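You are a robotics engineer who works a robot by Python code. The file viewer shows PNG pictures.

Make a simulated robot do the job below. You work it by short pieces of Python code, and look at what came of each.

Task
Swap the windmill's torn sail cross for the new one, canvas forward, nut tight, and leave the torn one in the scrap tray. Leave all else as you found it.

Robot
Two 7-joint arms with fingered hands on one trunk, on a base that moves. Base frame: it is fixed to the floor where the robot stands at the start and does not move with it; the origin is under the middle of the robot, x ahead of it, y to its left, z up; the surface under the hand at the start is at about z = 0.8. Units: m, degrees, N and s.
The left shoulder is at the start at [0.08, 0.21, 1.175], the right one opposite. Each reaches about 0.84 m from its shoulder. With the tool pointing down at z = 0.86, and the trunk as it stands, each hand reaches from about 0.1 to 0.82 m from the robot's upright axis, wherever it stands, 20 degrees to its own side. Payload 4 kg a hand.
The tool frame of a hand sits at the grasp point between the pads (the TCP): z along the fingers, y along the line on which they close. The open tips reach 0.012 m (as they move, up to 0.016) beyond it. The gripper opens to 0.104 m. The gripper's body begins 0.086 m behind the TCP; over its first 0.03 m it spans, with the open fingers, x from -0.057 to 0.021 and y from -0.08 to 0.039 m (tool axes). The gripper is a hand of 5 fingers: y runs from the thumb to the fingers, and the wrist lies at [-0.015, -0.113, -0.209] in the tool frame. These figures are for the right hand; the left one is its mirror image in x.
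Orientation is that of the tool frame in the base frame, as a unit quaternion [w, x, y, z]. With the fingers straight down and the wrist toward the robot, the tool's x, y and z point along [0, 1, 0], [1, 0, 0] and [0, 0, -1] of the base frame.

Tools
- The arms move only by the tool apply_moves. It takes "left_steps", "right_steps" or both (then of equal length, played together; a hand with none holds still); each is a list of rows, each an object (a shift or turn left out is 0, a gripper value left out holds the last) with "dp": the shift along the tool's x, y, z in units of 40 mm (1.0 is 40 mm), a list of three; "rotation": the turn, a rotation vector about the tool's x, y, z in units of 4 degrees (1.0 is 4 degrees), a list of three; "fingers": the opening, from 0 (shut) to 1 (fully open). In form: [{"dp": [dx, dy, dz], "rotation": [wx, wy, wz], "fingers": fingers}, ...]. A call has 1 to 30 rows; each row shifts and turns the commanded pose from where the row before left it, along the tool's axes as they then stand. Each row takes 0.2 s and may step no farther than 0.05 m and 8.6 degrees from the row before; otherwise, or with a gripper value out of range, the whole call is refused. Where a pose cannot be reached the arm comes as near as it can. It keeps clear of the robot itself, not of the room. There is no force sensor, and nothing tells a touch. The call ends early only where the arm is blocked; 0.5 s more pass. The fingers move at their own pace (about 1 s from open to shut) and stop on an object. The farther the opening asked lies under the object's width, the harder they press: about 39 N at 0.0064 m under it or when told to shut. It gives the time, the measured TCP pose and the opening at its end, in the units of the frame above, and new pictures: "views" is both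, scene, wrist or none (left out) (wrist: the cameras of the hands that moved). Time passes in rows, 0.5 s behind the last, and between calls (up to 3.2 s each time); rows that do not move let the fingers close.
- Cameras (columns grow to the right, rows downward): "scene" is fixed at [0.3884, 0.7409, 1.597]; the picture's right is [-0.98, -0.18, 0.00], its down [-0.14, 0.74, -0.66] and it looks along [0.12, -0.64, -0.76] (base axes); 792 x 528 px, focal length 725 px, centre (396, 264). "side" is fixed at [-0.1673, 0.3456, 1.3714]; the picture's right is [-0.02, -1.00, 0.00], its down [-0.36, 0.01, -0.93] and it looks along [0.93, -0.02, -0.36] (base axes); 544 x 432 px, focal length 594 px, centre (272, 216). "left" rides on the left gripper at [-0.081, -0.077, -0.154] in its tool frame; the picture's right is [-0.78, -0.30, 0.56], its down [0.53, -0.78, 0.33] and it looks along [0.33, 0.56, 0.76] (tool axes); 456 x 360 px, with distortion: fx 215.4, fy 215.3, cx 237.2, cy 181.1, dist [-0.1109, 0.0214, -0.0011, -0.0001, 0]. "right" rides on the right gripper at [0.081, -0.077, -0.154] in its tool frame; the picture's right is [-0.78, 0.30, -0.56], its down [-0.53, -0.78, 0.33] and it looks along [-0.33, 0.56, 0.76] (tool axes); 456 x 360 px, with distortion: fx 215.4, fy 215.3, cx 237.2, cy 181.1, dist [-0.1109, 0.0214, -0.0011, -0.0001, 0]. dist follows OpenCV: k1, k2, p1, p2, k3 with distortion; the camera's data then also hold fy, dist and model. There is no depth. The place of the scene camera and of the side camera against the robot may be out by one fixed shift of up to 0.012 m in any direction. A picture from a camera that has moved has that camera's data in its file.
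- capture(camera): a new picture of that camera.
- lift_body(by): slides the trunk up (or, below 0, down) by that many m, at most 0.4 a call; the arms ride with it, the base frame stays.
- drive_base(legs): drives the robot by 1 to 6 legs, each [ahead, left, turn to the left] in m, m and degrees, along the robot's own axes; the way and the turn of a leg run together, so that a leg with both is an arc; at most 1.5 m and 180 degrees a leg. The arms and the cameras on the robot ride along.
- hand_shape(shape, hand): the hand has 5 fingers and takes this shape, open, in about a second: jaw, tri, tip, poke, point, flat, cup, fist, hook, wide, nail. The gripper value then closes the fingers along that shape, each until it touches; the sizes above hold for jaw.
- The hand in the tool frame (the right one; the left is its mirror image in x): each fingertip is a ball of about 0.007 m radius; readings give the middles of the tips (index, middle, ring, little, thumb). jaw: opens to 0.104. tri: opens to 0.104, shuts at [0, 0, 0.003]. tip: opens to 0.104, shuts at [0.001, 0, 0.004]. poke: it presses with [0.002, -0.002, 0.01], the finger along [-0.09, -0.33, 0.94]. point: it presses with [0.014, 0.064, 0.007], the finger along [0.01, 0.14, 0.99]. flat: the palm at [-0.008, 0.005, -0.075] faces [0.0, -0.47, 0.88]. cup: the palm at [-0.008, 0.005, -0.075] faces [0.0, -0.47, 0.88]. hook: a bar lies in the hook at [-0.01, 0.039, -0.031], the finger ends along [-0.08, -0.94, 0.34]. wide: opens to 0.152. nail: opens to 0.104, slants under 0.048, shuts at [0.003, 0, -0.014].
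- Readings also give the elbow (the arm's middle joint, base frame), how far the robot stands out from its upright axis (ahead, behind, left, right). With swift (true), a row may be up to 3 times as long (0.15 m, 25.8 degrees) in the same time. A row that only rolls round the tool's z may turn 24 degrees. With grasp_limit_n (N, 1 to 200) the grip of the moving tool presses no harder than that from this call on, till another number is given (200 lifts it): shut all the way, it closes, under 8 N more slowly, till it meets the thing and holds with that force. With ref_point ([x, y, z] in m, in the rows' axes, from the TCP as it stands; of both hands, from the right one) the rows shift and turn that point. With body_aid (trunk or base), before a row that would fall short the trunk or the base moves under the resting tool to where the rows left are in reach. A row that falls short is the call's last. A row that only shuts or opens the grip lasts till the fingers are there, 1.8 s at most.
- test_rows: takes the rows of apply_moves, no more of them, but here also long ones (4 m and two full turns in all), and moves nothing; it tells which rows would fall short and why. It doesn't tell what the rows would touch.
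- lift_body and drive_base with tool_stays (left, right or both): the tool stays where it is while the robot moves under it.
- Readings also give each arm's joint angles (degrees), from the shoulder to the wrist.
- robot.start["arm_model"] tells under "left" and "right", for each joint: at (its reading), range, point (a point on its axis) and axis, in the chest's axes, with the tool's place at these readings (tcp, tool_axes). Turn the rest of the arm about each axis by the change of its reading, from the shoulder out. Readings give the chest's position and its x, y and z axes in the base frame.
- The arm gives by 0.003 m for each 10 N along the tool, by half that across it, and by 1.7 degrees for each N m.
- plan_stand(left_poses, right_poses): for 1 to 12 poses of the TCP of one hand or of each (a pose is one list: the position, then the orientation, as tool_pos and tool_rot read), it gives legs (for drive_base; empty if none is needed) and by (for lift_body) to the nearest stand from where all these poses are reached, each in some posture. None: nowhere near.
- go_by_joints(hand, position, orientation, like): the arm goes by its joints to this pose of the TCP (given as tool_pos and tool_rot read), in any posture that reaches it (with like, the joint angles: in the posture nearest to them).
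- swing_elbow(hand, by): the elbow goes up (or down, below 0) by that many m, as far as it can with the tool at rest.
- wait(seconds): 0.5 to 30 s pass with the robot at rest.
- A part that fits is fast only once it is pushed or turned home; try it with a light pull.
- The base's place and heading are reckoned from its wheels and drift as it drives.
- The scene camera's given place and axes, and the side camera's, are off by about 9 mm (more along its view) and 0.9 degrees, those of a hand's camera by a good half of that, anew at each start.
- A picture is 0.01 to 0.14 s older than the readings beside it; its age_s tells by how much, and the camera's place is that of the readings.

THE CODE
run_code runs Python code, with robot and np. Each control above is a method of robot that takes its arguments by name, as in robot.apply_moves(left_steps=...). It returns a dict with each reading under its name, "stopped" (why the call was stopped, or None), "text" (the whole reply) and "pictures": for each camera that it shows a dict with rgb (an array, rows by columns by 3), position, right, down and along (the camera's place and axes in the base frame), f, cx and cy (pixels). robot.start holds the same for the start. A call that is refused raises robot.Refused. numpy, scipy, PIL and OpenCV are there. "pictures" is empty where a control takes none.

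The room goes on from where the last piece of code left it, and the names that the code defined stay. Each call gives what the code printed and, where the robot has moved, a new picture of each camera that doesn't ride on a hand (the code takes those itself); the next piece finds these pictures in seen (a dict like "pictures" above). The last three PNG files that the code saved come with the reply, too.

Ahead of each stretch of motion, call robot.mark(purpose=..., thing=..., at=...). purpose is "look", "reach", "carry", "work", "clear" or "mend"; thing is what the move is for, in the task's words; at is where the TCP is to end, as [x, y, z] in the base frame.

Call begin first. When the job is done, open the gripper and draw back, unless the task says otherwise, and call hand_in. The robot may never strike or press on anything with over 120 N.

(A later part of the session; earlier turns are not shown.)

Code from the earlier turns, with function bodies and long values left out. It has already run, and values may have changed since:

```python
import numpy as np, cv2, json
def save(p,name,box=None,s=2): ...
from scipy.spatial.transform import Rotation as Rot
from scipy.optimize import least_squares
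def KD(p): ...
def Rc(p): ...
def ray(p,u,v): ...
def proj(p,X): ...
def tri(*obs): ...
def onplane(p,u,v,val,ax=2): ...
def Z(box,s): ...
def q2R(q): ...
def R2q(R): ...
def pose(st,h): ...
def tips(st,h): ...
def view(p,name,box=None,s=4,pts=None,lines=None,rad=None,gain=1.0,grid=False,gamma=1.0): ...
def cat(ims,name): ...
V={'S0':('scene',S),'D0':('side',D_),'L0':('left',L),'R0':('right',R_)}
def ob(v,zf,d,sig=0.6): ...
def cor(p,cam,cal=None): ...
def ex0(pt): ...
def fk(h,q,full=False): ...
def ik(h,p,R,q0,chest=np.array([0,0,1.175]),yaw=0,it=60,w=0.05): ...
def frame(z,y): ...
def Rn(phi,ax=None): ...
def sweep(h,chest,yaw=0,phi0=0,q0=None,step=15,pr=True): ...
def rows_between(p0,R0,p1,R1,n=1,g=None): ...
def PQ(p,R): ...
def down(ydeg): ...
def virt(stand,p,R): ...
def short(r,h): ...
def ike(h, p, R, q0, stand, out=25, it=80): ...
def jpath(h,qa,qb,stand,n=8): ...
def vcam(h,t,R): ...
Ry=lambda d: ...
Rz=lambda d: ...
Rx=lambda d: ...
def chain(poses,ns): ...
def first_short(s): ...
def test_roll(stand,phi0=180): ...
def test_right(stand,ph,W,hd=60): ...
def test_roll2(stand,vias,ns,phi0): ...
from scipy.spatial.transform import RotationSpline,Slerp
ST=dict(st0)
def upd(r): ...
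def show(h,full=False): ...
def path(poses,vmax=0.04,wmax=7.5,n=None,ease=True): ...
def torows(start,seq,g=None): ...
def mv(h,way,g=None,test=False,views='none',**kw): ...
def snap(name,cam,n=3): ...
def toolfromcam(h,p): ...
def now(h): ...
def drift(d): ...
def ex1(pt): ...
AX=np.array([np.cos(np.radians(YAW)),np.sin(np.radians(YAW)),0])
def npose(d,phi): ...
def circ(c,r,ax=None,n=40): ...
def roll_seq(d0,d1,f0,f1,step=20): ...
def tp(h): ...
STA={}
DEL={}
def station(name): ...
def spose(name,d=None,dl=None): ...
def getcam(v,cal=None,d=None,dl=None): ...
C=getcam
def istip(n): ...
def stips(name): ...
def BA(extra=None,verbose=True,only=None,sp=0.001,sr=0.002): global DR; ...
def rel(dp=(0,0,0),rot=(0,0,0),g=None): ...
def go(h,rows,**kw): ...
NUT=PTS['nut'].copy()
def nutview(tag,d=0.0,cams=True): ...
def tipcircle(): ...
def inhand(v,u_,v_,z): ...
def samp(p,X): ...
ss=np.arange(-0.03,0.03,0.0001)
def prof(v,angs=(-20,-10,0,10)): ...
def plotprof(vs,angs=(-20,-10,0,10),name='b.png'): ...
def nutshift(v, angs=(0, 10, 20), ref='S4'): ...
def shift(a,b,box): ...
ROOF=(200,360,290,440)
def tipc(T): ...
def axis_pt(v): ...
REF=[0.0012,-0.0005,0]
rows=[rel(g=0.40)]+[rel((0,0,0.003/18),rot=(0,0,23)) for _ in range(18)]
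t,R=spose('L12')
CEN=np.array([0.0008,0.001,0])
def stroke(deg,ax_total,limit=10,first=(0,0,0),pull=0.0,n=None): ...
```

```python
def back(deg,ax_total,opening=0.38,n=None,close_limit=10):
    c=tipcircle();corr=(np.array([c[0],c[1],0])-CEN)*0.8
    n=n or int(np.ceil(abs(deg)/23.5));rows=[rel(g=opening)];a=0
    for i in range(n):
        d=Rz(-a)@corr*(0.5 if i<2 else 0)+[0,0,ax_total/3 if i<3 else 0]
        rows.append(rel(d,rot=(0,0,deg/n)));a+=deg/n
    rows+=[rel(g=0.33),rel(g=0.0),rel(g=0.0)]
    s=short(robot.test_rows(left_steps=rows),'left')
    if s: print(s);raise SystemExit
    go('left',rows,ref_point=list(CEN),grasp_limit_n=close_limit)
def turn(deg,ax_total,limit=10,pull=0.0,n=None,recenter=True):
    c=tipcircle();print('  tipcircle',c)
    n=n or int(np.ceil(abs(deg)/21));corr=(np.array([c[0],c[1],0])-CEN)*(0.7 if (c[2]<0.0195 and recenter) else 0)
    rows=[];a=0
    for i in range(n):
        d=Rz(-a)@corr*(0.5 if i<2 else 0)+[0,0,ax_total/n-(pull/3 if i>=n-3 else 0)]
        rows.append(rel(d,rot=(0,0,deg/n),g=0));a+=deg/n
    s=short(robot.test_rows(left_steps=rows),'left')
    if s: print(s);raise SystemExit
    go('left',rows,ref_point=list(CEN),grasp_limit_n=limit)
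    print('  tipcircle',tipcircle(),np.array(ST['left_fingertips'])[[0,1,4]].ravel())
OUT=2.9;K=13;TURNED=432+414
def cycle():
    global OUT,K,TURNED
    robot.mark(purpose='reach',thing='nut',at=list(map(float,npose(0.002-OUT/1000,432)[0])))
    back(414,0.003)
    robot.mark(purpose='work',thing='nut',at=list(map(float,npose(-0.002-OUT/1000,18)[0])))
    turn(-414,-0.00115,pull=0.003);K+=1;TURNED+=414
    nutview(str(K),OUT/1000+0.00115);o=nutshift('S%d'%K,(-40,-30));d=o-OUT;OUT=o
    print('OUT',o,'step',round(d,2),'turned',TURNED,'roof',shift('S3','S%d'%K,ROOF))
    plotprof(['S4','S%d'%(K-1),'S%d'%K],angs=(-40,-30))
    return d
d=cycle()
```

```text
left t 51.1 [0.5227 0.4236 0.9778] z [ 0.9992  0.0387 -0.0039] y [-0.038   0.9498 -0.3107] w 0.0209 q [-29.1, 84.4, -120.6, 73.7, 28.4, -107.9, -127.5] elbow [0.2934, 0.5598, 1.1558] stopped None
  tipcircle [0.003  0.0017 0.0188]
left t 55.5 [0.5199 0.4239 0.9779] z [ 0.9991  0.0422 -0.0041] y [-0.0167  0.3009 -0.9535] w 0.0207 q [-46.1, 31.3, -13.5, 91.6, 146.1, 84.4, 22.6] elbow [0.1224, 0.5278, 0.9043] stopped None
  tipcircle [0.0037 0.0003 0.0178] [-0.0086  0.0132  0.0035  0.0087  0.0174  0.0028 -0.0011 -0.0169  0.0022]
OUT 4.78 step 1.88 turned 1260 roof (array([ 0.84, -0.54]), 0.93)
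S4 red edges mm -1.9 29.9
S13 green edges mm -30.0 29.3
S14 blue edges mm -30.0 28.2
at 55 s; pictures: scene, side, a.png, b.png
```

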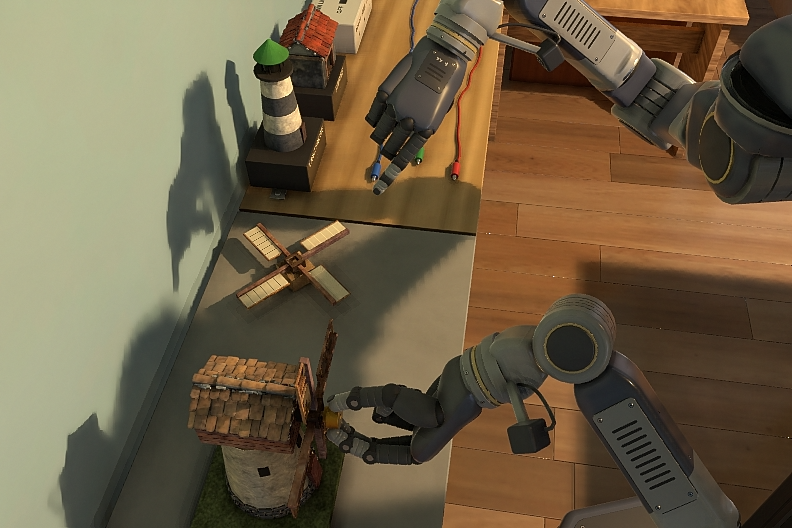

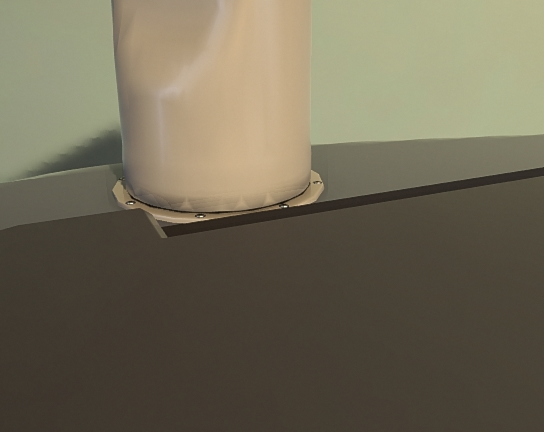

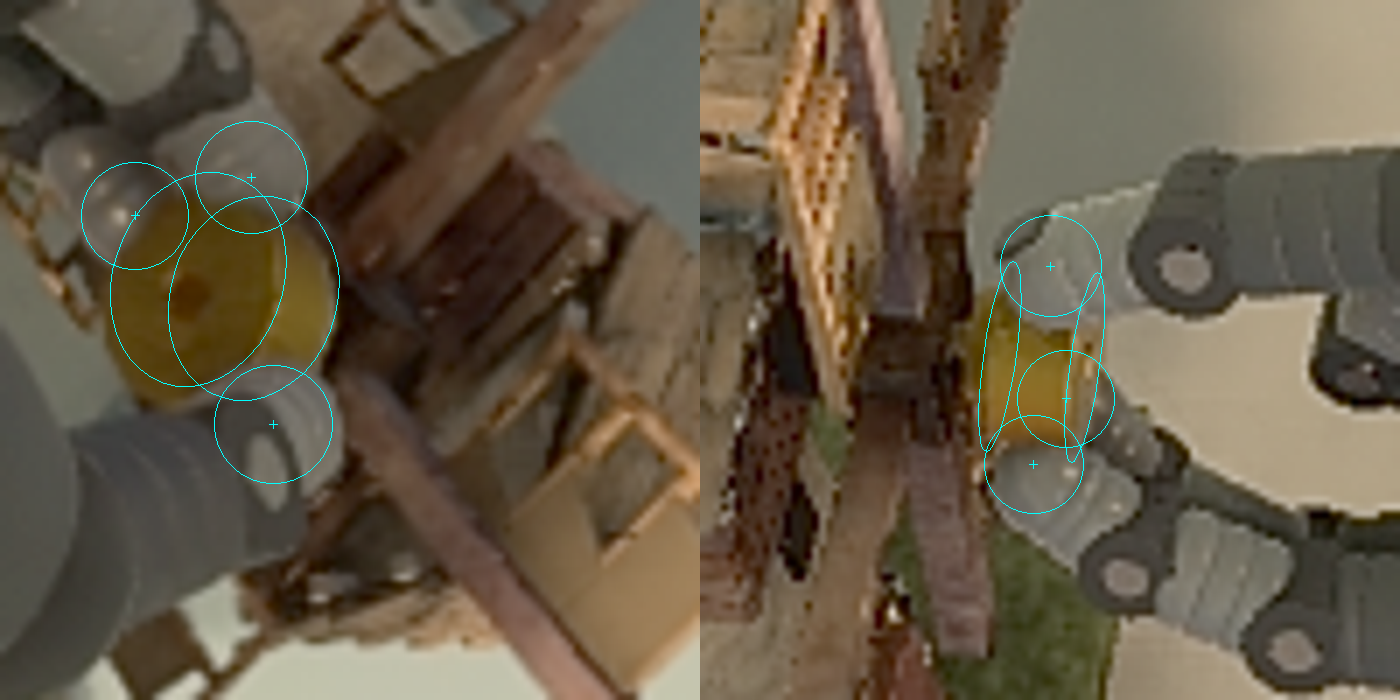

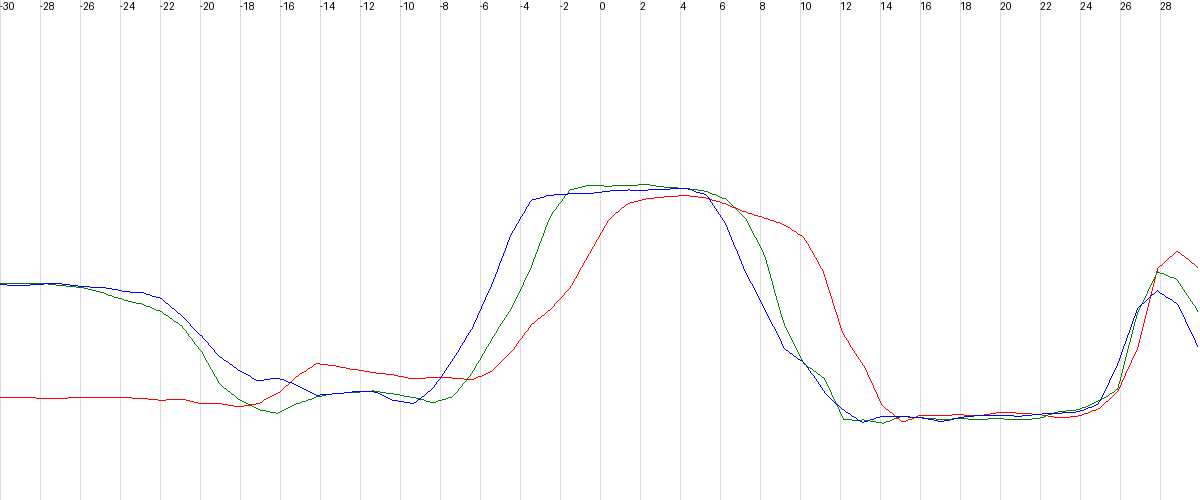

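```python
def mill(v,ref='S3',pr=True):
    # planar motion of the windmill from patches of its roof
    A=[];B=[]
    for box,z in[((198,362,228,398),1.03),((228,364,258,400),1.03),((260,366,292,402),1.03),((196,400,228,436),1.025),((228,402,258,440),1.025),((258,404,288,442),1.025)]:
        s,cc=shift(ref,v,box);u=np.array([(box[0]+box[2])/2,(box[1]+box[3])/2])
        if cc>0.8: A.append(onplane(C(ref),*u,z)[:2]);B.append(onplane(C(ref),*(u+s),z)[:2])
    A=np.array(A);B=np.array(B);c=NUT[:2]
    M=np.zeros((2*len(A),3));M[0::2,0]=1;M[1::2,1]=1;M[0::2,2]=-(A[:,1]-c[1]);M[1::2,2]=A[:,0]-c[0]
    x,res,_,_=np.linalg.lstsq(M,(B-A).ravel(),rcond=None)
    if pr: print('mill at nut: dx,dy mm',(x[:2]*1000).round(2),'yaw',np.degrees(x[2]).round(2),'n',len(A),'rms',(np.sqrt(res/len(A))*1000).round(2))
    return x
for k in['4','5','7','9','11','13','14']: print(k,end=' ');mill('S'+k)
a=view(C('S3'),'a.png',(180,340,370,528),3.6,gamma=0.7);b=view(C('S14'),'a.png',(180,340,370,528),3.6,gamma=0.7);cat([a,b],'a.png')
```

```text
4 mill at nut: dx,dy mm [-0.02  0.03] yaw -0.02 n 6 rms [0.01]
5 mill at nut: dx,dy mm [-0. -0.] yaw -0.01 n 6 rms [0.02]
7 mill at nut: dx,dy mm [-0.    0.05] yaw -0.02 n 6 rms [0.03]
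9 mill at nut: dx,dy mm [-0.06 -0.67] yaw 0.33 n 6 rms [0.05]
11 mill at nut: dx,dy mm [-0.09 -0.64] yaw 0.32 n 6 rms [0.05]
13 mill at nut: dx,dy mm [-0.1  -0.69] yaw 0.33 n 6 rms [0.04]
14 mill at nut: dx,dy mm [-0.29 -1.51] yaw 0.62 n 6 rms [0.09]
at 55 s; pictures: a.png
```

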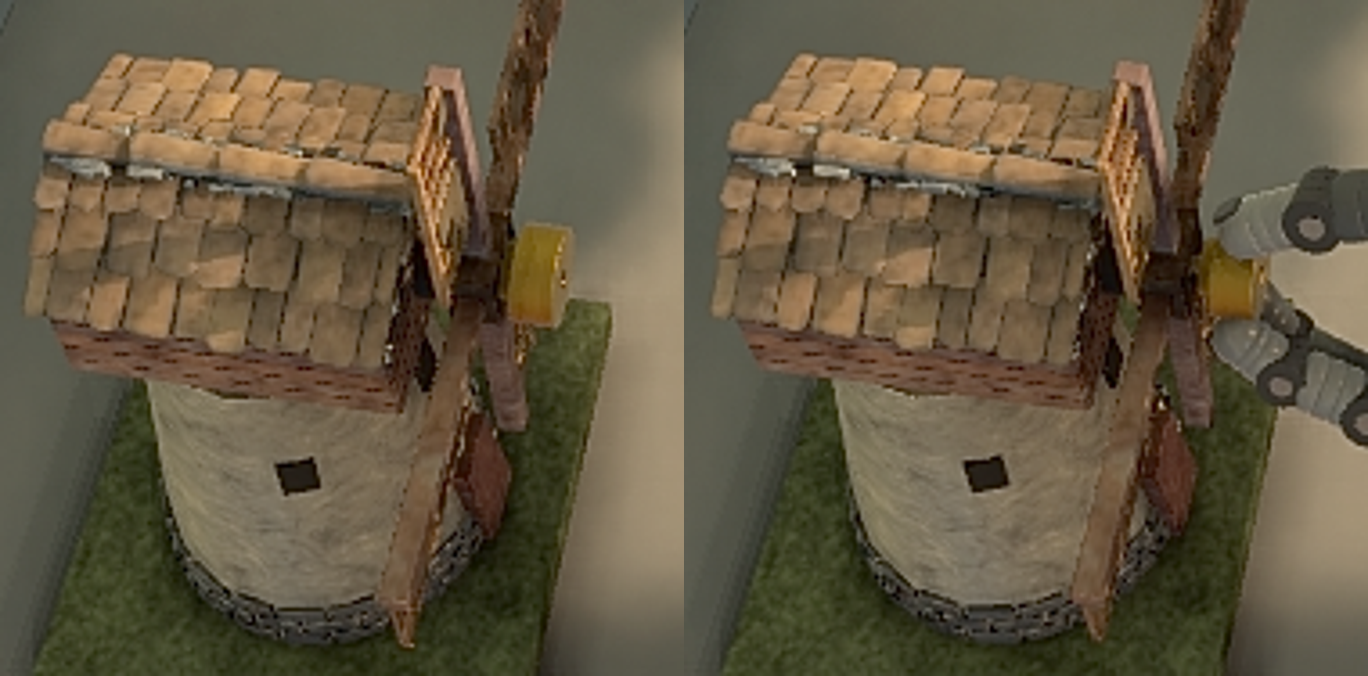

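```python
NUT0=NUT.copy();YAW0=2.2;MILL={}
def millframe(v):
    if v not in MILL: MILL[v]=mill(v,pr=False)
    x=MILL[v];y=np.radians(YAW0)+x[2];return NUT0+[x[0],x[1],0],np.array([np.cos(y),np.sin(y),0])
def prof(v,angs=(-20,-10,0,10),r=0.013):
    N,A=millframe(v);p=C(v);d=p['position']-N;d-=A*(d@A);d/=np.linalg.norm(d);out=[]
    for a in angs:
        e=Rot.from_rotvec(A*np.radians(a)).apply(d)
        out.append(samp(p,N+r*e+np.outer(ss,A)))
    return np.mean(out,0)
def edges(v,angs):
    P_=prof(v,angs);y=P_[:,0]-P_[:,2];top=np.percentile(y[(ss>-0.02)&(ss<0.012)],88);thr=0.68*top
    m=np.where((y>thr)&(ss<0.0135)&(ss>-0.025))[0]
    runs=np.split(m,np.where(np.diff(m)>1)[0]+1);r=max(runs,key=len)
    return ss[r[0]]*1000,ss[r[-1]]*1000
for v in['S4','S10','S11','S12','S13','S14']: print(v,np.round(edges(v,(-45,-40,-35,-30,-25)),2),nutshift(v,(-45,-40,-35,-30,-25)))
plotprof(['S4','S11','S13','S14'],angs=(-45,-40,-35,-30,-25))
ims=[view(C(v),'a.png',(305,395,350,440),10,gamma=0.6) for v in['S11','S13','S14']];cat(ims,'a.png')
```

```text
S4 [-1.2 11.3] 0.0
S10 [-2.2  9.8] 1.55
S11 [-2.   9.8] 1.54
S12 [-4.7  9.8] 1.59
S13 [-3.2  8.8] 2.6
S14 [-4.4  8.2] 4.14
S4 red edges mm -1.9 29.9
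S11 green edges mm -30.0 29.9
S13 blue edges mm -30.0 29.8
S14 black edges mm -30.0 29.6
at 55 s; pictures: b.png, a.png
```

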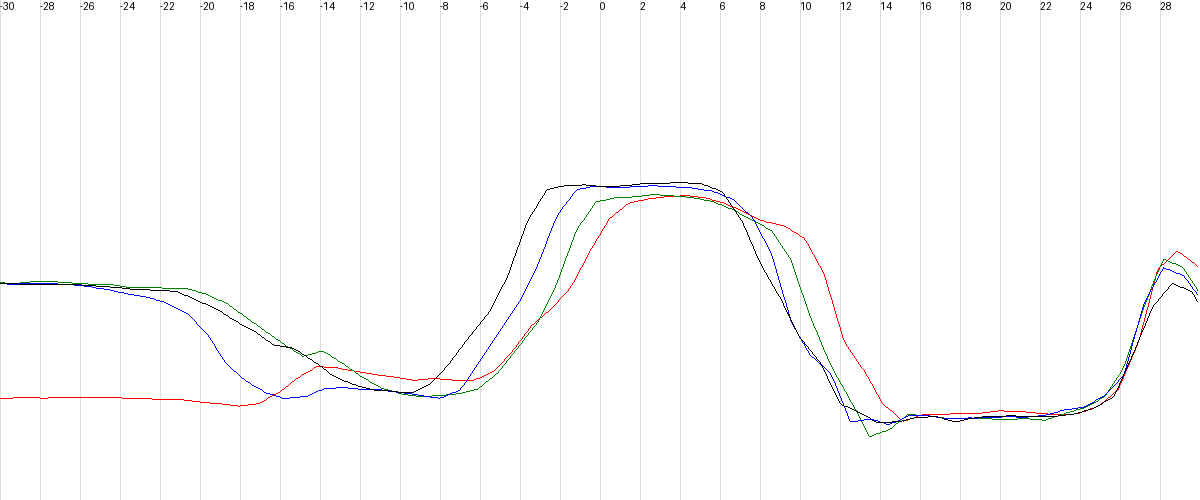

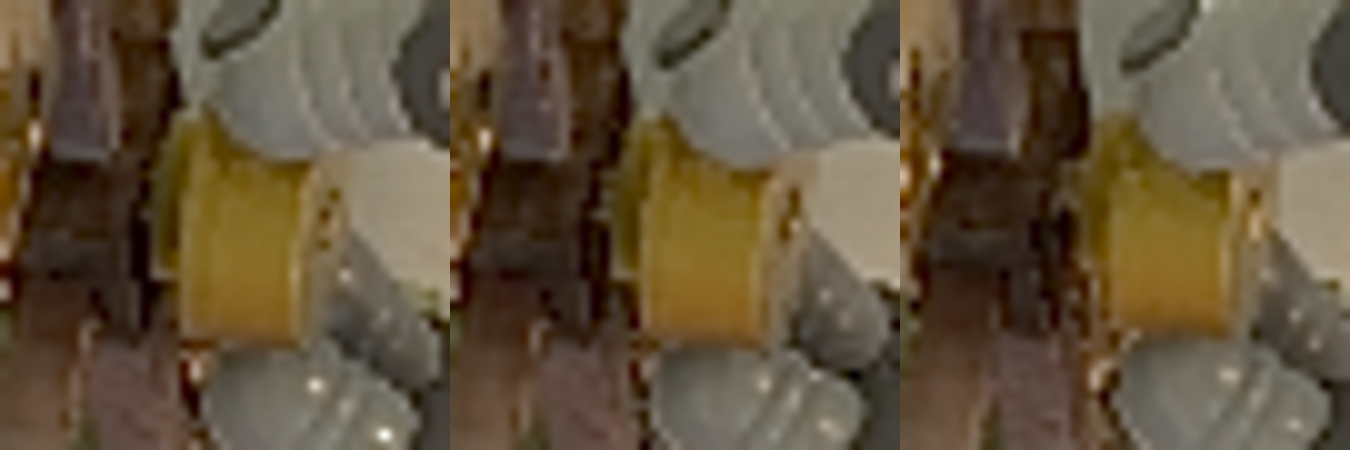

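```python
from scipy.ndimage import gaussian_filter,zoom as ndzoom
def bore(v,c=(228,221),r=6):
    I=V[v][1]['rgb'].astype(float);g=np.log(I[...,0]+I[...,1]+10)
    d=gaussian_filter(g,4.5)-gaussian_filter(g,1.6)
    yel=gaussian_filter((I[...,0]+I[...,1]-2*I[...,2])/(I.sum(2)+10),4)
    d=d*(yel>0.6*yel[c[1]-r:c[1]+r,c[0]-r:c[0]+r].max())
    w=d[c[1]-r:c[1]+r+1,c[0]-r:c[0]+r+1];j,i=np.unravel_index(w.argmax(),w.shape);j+=c[1]-r;i+=c[0]-r
    sub=lambda a,b,c_:0.5*(a-c_)/(a-2*b+c_)
    return i+sub(*d[j,i-1:i+2]),j+sub(*d[j-1:j+2,i])
for k in['5','6','8','9','10','12','13','14']:
    u=bore('L'+k);print(k,((np.array(u)+0.5-[200,180])*7).round(),inhand('L'+k,*u,-0.002)*1000,tipc(STA['L'+k][3])*1000)
CEN=np.array([0.001,0.0007,0])
def camcorr(gain=0.7,z=-0.002):
    snap('Ltmp','left',3);STA.pop('Ltmp',None);DEL.pop('Ltmp',None);station('Ltmp')
    e=inhand('Ltmp',*bore('Ltmp'),z)-CEN;e[2]=0;print('  nut off centre mm',(e*1000).round(1))
    return np.clip(e*gain,-0.002,0.002)
def tilt_fix(gain=0.7):
    R=now('left')[1];w=np.cross(R[:,2],AX);return np.degrees(R.T@w)*gain*[1,1,0]
def back(deg,ax_total,opening=0.38,n=None,close_limit=6,close=True):
    corr=camcorr();n=n or int(np.ceil(abs(deg)/23.5));rows=[rel(g=opening),rel((0,0,0),rot=tilt_fix())];a=0
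    for i in range(n):
        d=Rz(-a)@corr*(0.5 if i<2 else 0)+[0,0,ax_total/3 if i<3 else 0]
        rows.append(rel(d,rot=(0,0,deg/n)));a+=deg/n
    if close: rows[-2]['fingers']=0.34;rows+=[rel(g=0.0),rel(g=0.0)]
    s=short(robot.test_rows(left_steps=rows),'left')
    if s: print(s);raise SystemExit
    go('left',rows,ref_point=list(CEN),grasp_limit_n=close_limit)
def turn(deg,ax_total,limit=6,pull=0.0,n=None,recenter=True):
    n=n or int(np.ceil(abs(deg)/20));corr=camcorr() if recenter else np.zeros(3)
    rows=[];a=0
    for i in range(n):
        d=Rz(-a)@corr*(0.5 if i<2 else 0)+[0,0,ax_total/n-(pull/3 if i>=n-3 else 0)]
        rows.append(rel(d,rot=(0,0,deg/n),g=0));a+=deg/n
    s=short(robot.test_rows(left_steps=rows),'left')
    if s: print(s);raise SystemExit
    go('left',rows,ref_point=list(CEN),grasp_limit_n=limit)
    print('  tips',np.array(ST['left_fingertips'])[[0,1,4]].ravel())
BAND=(-45,-40,-35,-30,-25)
OUT=3.4;FE=edges('S14',BAND)[0];NUT,AX=millframe('S14')
def cycle():
    global OUT,K,TURNED,FE,NUT,AX
    robot.mark(purpose='reach',thing='nut',at=list(map(float,npose(0.002-OUT/1000,432)[0])))
    back(414,0.003)
    robot.mark(purpose='work',thing='nut',at=list(map(float,npose(-0.002-OUT/1000,18)[0])))
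    turn(-414,-0.00115,pull=0.003);K+=1;TURNED+=414
    nutview(str(K),OUT/1000+0.00115);mill('S%d'%K);NUT,AX=millframe('S%d'%K)
    e=edges('S%d'%K,BAND);d=FE-e[0];FE=e[0];OUT+=d
    print('OUT',OUT,'step',round(d,2),'edges',e,'turned',TURNED)
    plotprof(['S4','S%d'%(K-1),'S%d'%K],angs=BAND)
    return d
d=cycle()
```

```text
5 [185. 282.] [ 1.8125  2.7597 -2.    ] [ 1.7932  1.9888 18.5312]
6 [186. 295.] [ 2.1849  1.1866 -2.    ] [ 2.0685  1.9089 17.6655]
8 [183. 292.] [ 2.456  1.655 -2.   ] [ 1.964   2.1526 18.2963]
9 [211. 299.] [-0.8521 -1.0136 -2.    ] [ 1.7702 -0.3109 18.1056]
10 [204. 315.] [ 0.6807 -2.356  -2.    ] [ 1.1886 -1.0272 18.0794]
12 [196. 314.] [ 1.737  -1.6455 -2.    ] [ 0.15   -0.1875 29.1222]
13 [192. 285.] [ 0.9807  1.7821 -2.    ] [ 2.407   2.4419 18.2757]
14 [191. 298.] [ 1.6704  0.4977 -2.    ] [ 3.6966  0.2795 17.8366]
  nut off centre mm [ 0.7 -0.2  0. ]
left t 62.3 [0.5203 0.4217 0.9758] z [0.9989 0.0459 0.0008] y [-0.0433  0.9482 -0.3147] w 0.0232 q [-29.3, 83.8, -119.9, 73.4, 27.9, -108.5, -127.5] elbow [0.2952, 0.5572, 1.1523] stopped None
  nut off centre mm [-0.4  0.1  0. ]
left t 67.0 [0.5137 0.4221 0.9776] z [ 0.9992  0.0407 -0.0017] y [-0.0138  0.2997 -0.9539] w 0.0217 q [-46.9, 30.5, -13.2, 92.2, 145.4, 84.4, 23.0] elbow [0.1203, 0.5281, 0.9057] stopped None
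  tips [-0.0093  0.0167  0.0045  0.0088  0.0181  0.0043 -0.0004 -0.017   0.0026]
mill at nut: dx,dy mm [-0.26 -1.54] yaw 0.64 n 6 rms [0.1]
OUT 8.399999999999968 step 5.0 edges (np.float64(-9.400000000000123), np.float64(2.9999999999998015)) turned 1674
S4 red edges mm -1.9 29.9
S14 green edges mm -30.0 29.6
S15 blue edges mm -30.0 29.6
at 67 s; pictures: scene, side, a.png, b.png
```

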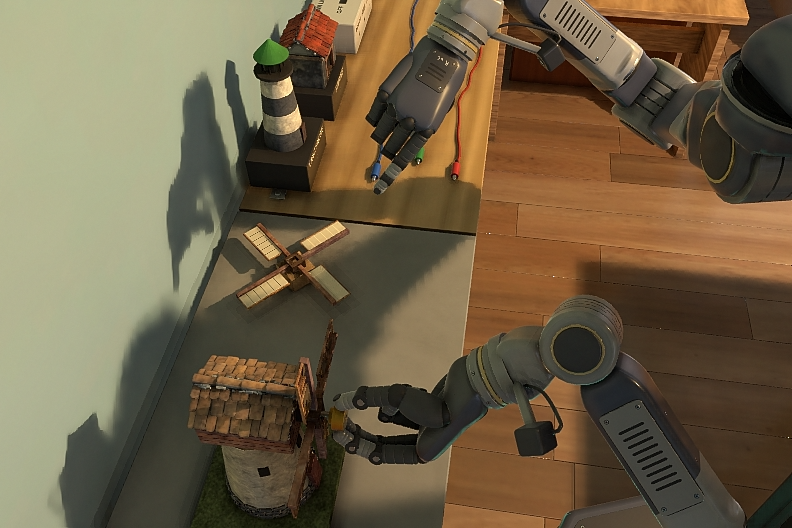

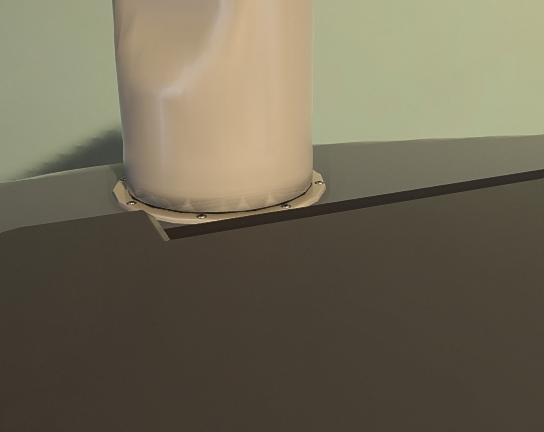

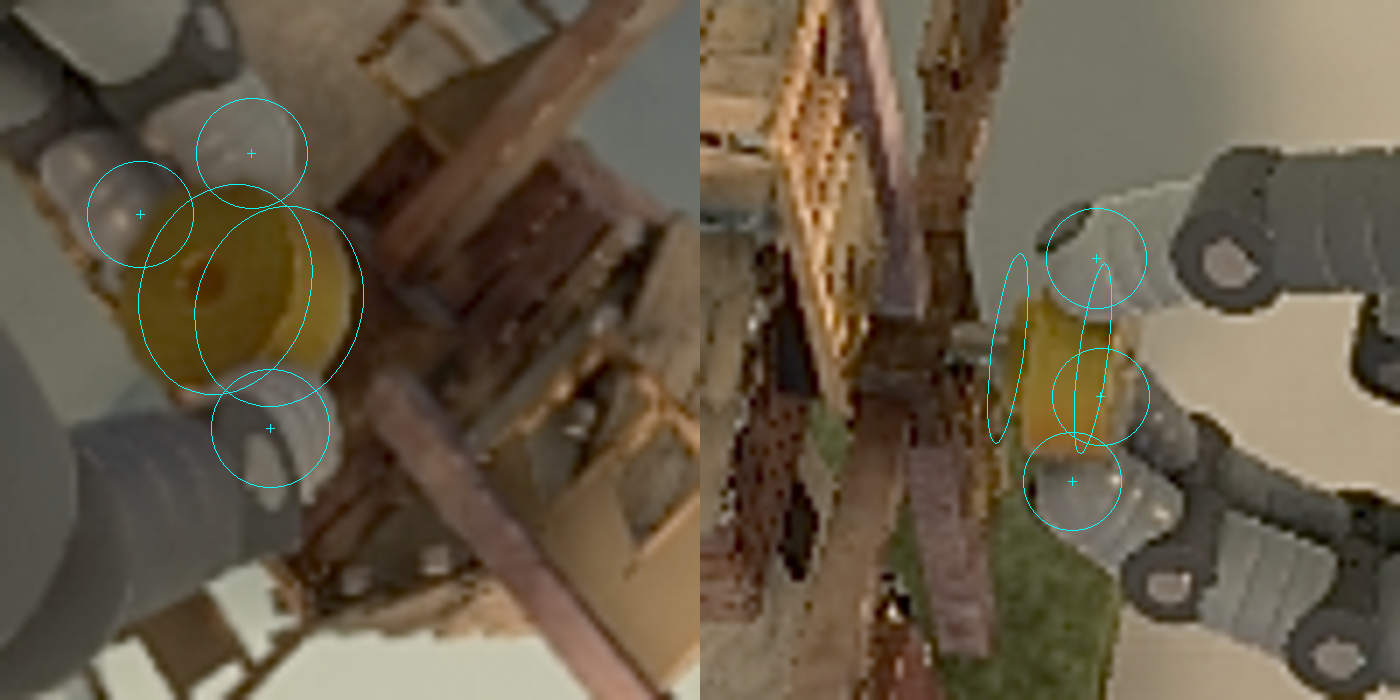

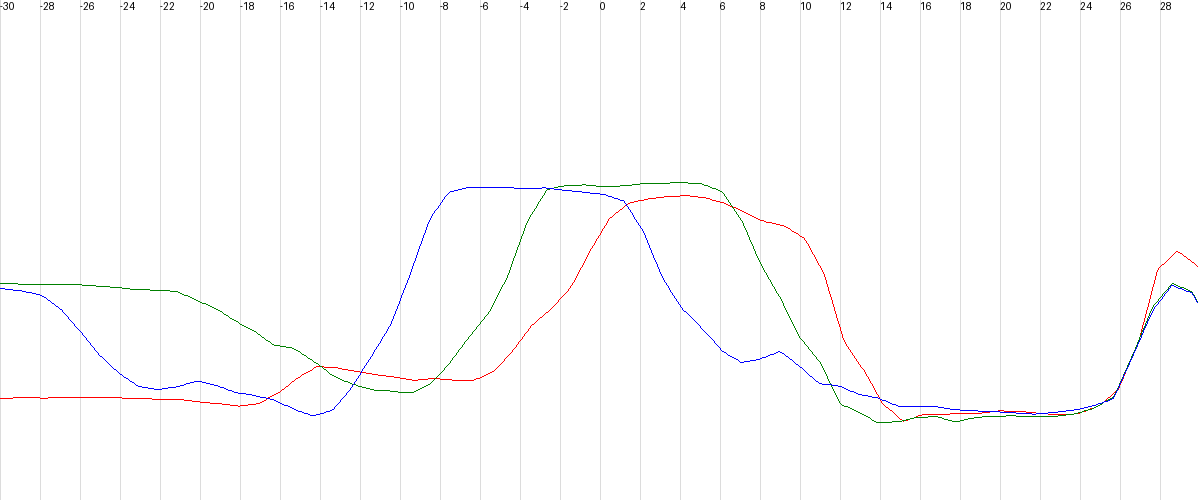

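```python
print(inhand('L15',*bore('L15'),-0.002),bore('L15'))
robot.mark(purpose='carry',thing='nut',at=list(map(float,npose(-0.035,18)[0])))
go('left',[rel((0,0,-0.005),g=0),rel((0,0,-0.01),g=0),rel((0,0,-0.012),g=0)],grasp_limit_n=7)
K=16;snap('L16','left',6);snap('S16','scene',8);snap('R16','right',6);station('L16');station('R16');mill('S16')
print(np.array(ST['left_fingertips'])[[0,1,4]],bore('L16'),inhand('L16',*bore('L16'),-0.002))
a=view(C('L16'),'a.png',(200,180,300,280),7,gamma=0.55)
b=view(C('R16'),'a.png',(205,15,275,85),10,gamma=0.6);cat([a,b],'a.png')
view(C('S16'),'b.png',(290,380,400,460),12,gamma=0.6)
```

```text
[-0.0012  0.0009 -0.002 ] (np.float64(229.29943490202504), np.float64(219.95135362842552))
left t 68.0 [0.4869 0.4214 0.976 ] z [ 0.9992  0.0403 -0.0039] y [-0.016   0.3069 -0.9516] w 0.0229 q [-48.4, 27.1, -14.1, 97.1, 143.6, 87.1, 23.3] elbow [0.1051, 0.5291, 0.8953] stopped None
mill at nut: dx,dy mm [-0.27 -1.51] yaw 0.62 n 6 rms [0.11]
[[-0.0093  0.0167  0.0045]
 [ 0.0089  0.0179  0.0032]
 [ 0.0002 -0.0169  0.0014]] (np.float64(228.75183191376388), np.float64(220.03097790578232)) [-0.0007  0.0011 -0.002 ]
at 68 s; pictures: scene, side, a.png, b.png
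```

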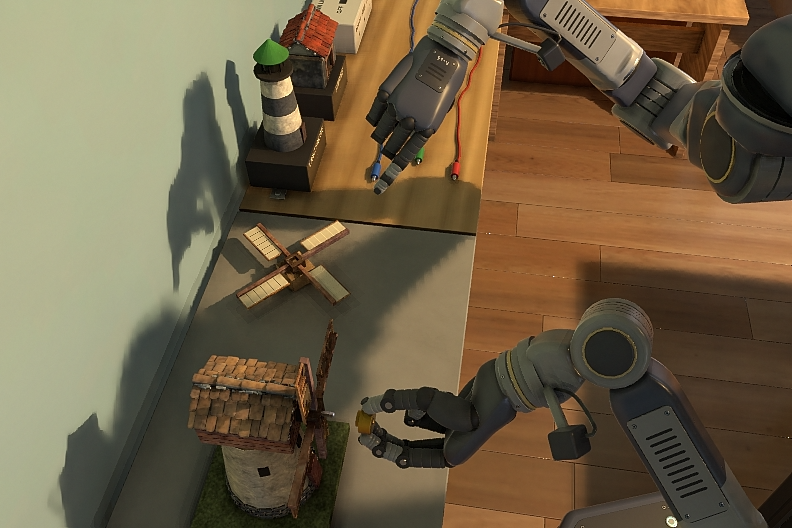

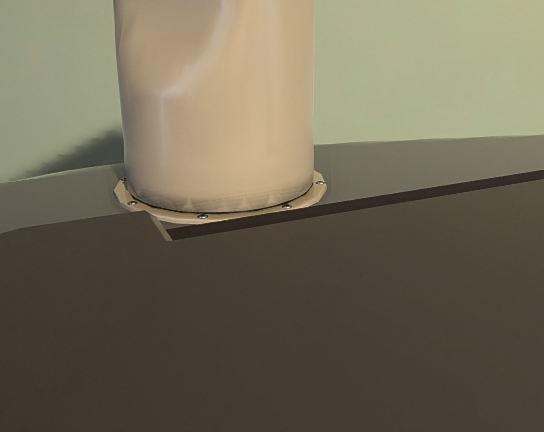

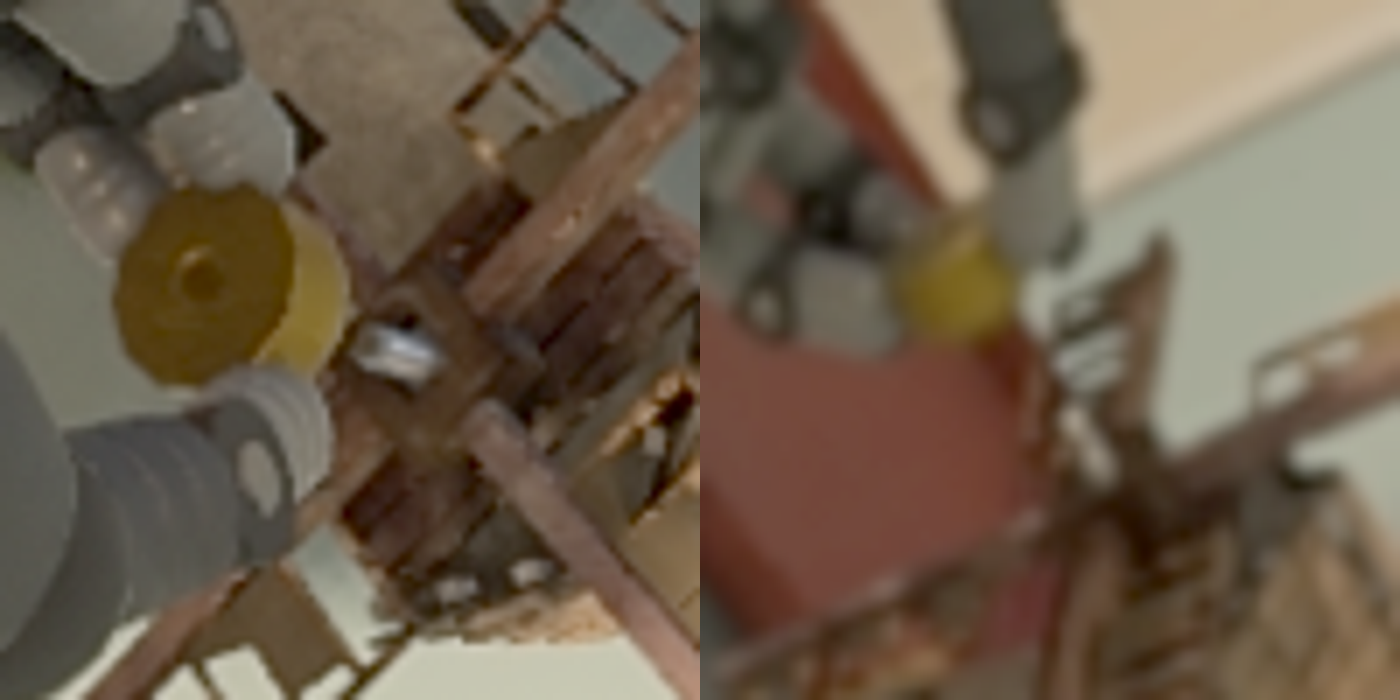

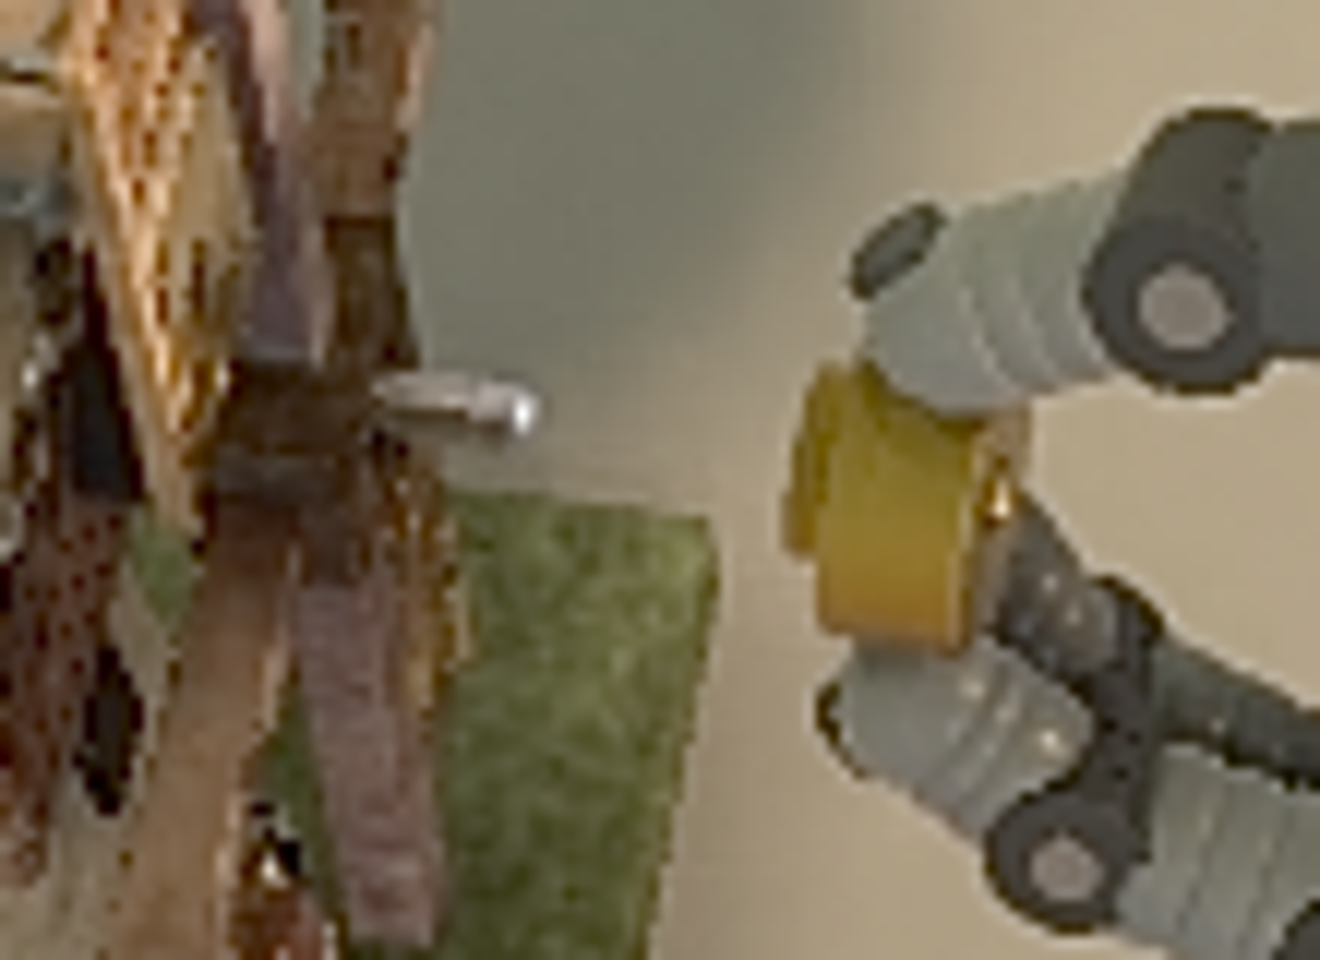

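```python
NUT,AX=millframe('S16');print(NUT,AX)
def onfront(v,u_,v_,d):
    o,r=ray(C(v),u_,v_);X=o+r*((NUT+d*AX-o)@AX)/(r@AX);e=X-NUT-d*AX
    return np.array([e@np.cross([0,0,1],AX),e[2]])*1000
zz=Z((200,180),7)
for xy in[(420,255),(510,365),(412,470),(403,297),(358,358)]: print(xy,onfront('L16',*zz(*xy),0.015))
print('pin tip',tri((C('L16'),*zz(368,348)),(C('S16'),*Z((290,380),12)(512,410))), NUT+0.003*AX)
view(C('L16'),'a.png',(235,205,285,255),16,gamma=0.5)
def both(wl,wr,gl=None,gr=None,test=False,n=None,wmax=8.0,vmax=0.04,nl=None,nr=None,**kw):
    sl,sr=now('left'),now('right')
    a=path([sl]+wl,wmax=wmax,vmax=vmax,n=nl);b=path([sr]+wr,wmax=wmax,vmax=vmax,n=nr)
    N=max(len(a),len(b));a=a+[a[-1]]*(N-len(a));b=[sr]*(N-len(b))+b
    ra,rb=torows(sl,a,gl),torows(sr,b,gr)
    t=robot.test_rows(left_steps=ra,right_steps=rb);s=[short(t,h) for h in('left','right')]
    KP=lambda p,R,sx:p+np.array([[0,0,0],[0,0,-0.08],[-0.015*sx,-0.06,-0.14],[-0.015*sx,-0.113,-0.209],[0.081*sx,-0.077,-0.154]])@R.T
    dm=[np.linalg.norm(KP(*x,-1)[:,None]-KP(*y,1)[None],axis=2).min() for x,y in zip(a,b)]
    print('rows',N,'short',s,'min dist',np.round(min(dm),3))
    if test or any(s): return a,b
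    r=upd(robot.apply_moves(left_steps=ra,right_steps=rb,**kw));show('left');show('right');return r
PARK=(np.array([0.35,0.83,0.97]),Rz(48)@Rn(35))
wl=[(np.array([0.44,0.56,0.975]),Rz(16)@Rn(24)),PARK]
GAM=29.5
HPRE=(NUT+(0.0175-0.06)*AX,Rn(GAM))
wr=[(np.array([0.485,0.26,1.0]),Slerp([0,1],Rot.from_matrix([now('right')[1],HPRE[1]]))(0.55).as_matrix()),HPRE]
a,b=both(wl,wr,test=True)
for p,R in b[::2]: print(p,R[:,2],'wrist',p+R@[-0.015,-0.113,-0.209],'ix',p+R@[0,0.03,0.003])
```

```text
[0.5217 0.4229 0.9754] [0.9988 0.0492 0.    ]
(420, 255) [11.3734 -9.9557]
(510, 365) [10.57   12.3881]
(412, 470) [-10.3495  12.4429]
(403, 297) [ 5.1998 -7.3419]
(358, 358) [-6.1748 -6.0353]
pin tip (array([0.5258, 0.4223, 0.9754]), array([0.0002, 0.0002])) [0.5247 0.4231 0.9754]
rows 13 short [None, None] min dist 0.231
[0.5175 0.1134 1.0294] [ 0.4627 -0.0197 -0.8863] wrist [0.4205 0.0036 1.217 ] ix [0.5225 0.1431 1.028 ]
[0.5031 0.1577 1.0196] [ 0.6123 -0.1041 -0.7838] wrist [0.3863 0.0684 1.2068] ix [0.5051 0.1871 1.0134]
[0.4918 0.2059 1.0099] [ 0.7492 -0.1494 -0.6452] wrist [0.3536 0.134  1.19  ] ix [0.4918 0.2339 0.9988]
[0.4852 0.2573 1.0005] [ 0.8634 -0.1522 -0.481 ] wrist [0.3254 0.1985 1.1669] ix [0.4842 0.2829 0.9844]
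[0.482  0.3128 0.9912] [ 0.9462 -0.1125 -0.3034] wrist [0.3022 0.2615 1.1386] ix [0.4812 0.335  0.9707]
[0.4798 0.3731 0.9821] [ 0.9915 -0.033  -0.1255] wrist [0.2831 0.3232 1.1066] ix [0.4804 0.3912 0.958 ]
[0.4792 0.4208 0.9754] [0.9988 0.0492 0.    ] wrist [0.2726 0.368  1.0811] ix [0.4815 0.4357 0.9493]
at 68 s; pictures: scene, side, a.png
```

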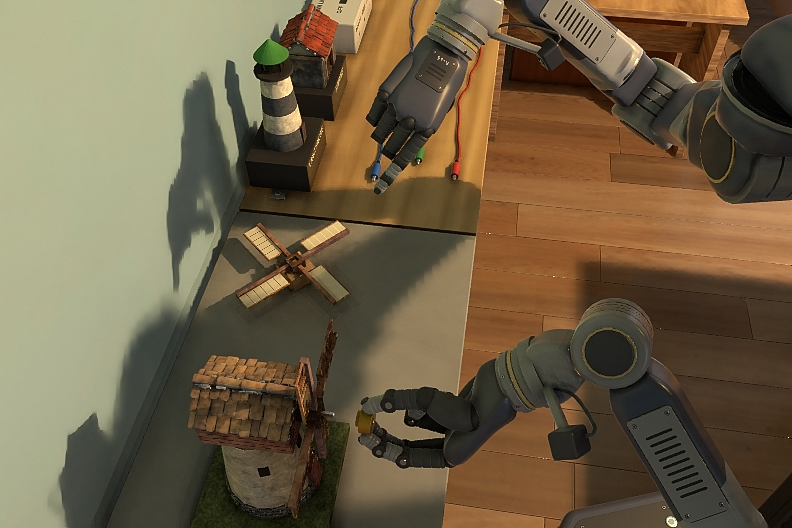

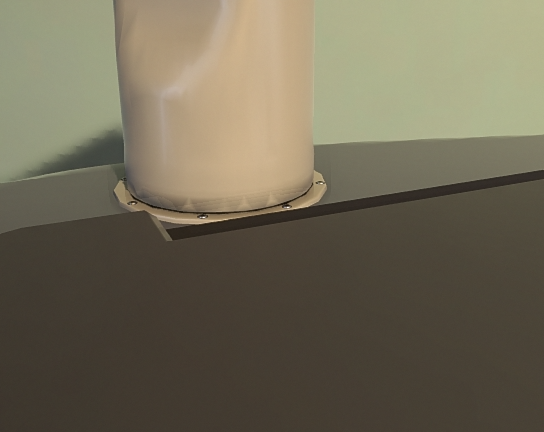

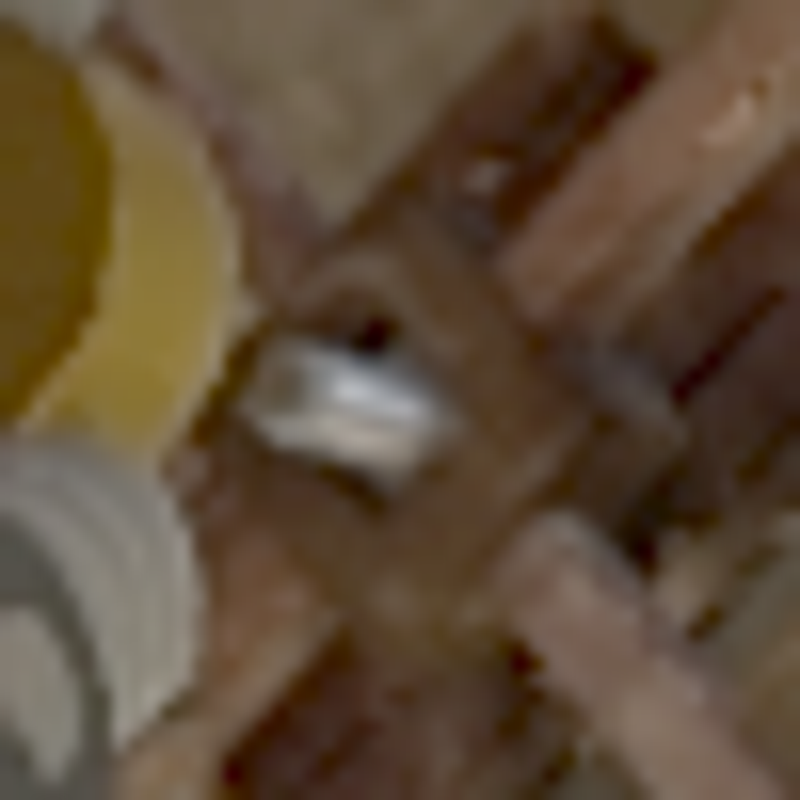

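```python
Z16=dict(ST)
robot.mark(purpose='reach',thing='torn sail cross',at=list(map(float,HPRE[0])))
both(wl,wr,gr=0.42,nl=14,nr=15)
print(np.array(ST['right_fingertips'])[[0,4]],np.array(ST['left_fingertips'])[[0,1,4]])
snap('R17','right',8);snap('S17','scene',6);snap('L17','left',5);station('R17');station('L17')
print(bore('L17'))
EY=lambda:np.cross([0,0,1],AX)
def sq(c,h,A=None):
    ey=EY();ez=np.array([0,0,1.]);return np.array([c+h*(a*ey+b*ez) for a,b in[(1,1),(1,-1),(-1,-1),(-1,1),(1,1)]])
def crosslines(c,R):
    # c: centre of hub front; R columns: u, v, n (n points out of the front)
    L_=[]
    f=lambda P_:c+np.array(P_)@R.T
    for h in(0.011,0.005): L_.append(f([[h,h,0],[h,-h,0],[-h,-h,0],[-h,h,0],[h,h,0]]))
    for k in range(4):
        Q=Rz(90*k)
        L_.append(f(np.array([[0.011,-0.00275,-0.003],[0.095,-0.00275,-0.003],[0.095,0.00275,-0.003],[0.011,0.00275,-0.003]])@Q.T))
        L_.append(f(np.array([[0.027,0.003,-0.0075],[0.027,0.027,-0.0075],[0.0945,0.027,-0.0075],[0.0945,0.003,-0.0075]])@Q.T))
    return L_
def millR(): return np.array([-EY(),[0,0,1],-AX]).T
cl=crosslines(NUT+0.015*AX,millR())
view(C('R17'),'a.png',(60,110,320,360),5,pts=stips('R17')[[0,4]],rad=0.007,lines=cl,gamma=0.6)
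view(C('S17'),'b.png',(280,310,480,528),5,pts=stips('R17')[[0,4]],rad=0.007,lines=cl,gamma=0.7)
view(C('L17'),'c.png',s=2,gamma=0.7)
```

```text
rows 15 short [None, None] min dist 0.231
left t 72.1 [0.3496 0.8287 0.9696] z [0.6288 0.7776 0.0008] y [-0.4437  0.3596 -0.8209] w 0.0229 q [-20.1, 11.8, 6.5, 110.7, 126.6, 87.1, 8.9] elbow [0.0395, 0.5793, 0.8789] stopped None
right t 72.1 [0.4817 0.4234 0.9746] z [0.9987 0.0505 0.0023] y [-0.0229  0.4921 -0.8702] w 0.043 q [38.6, 54.0, -101.2, 126.4, -4.2, -93.8, -67.4] elbow [0.3837, 0.1015, 1.0015] stopped None
[[ 0.0002  0.0283  0.0034]
 [ 0.     -0.0302  0.0033]] [[-0.0089  0.0173  0.0033]
 [ 0.0089  0.0179  0.0032]
 [ 0.0004 -0.0174  0.0019]]
(np.float64(260.5684983651938), np.float64(220.27307515612307))
at 72 s; pictures: scene, side, a.png, b.png, c.png
```

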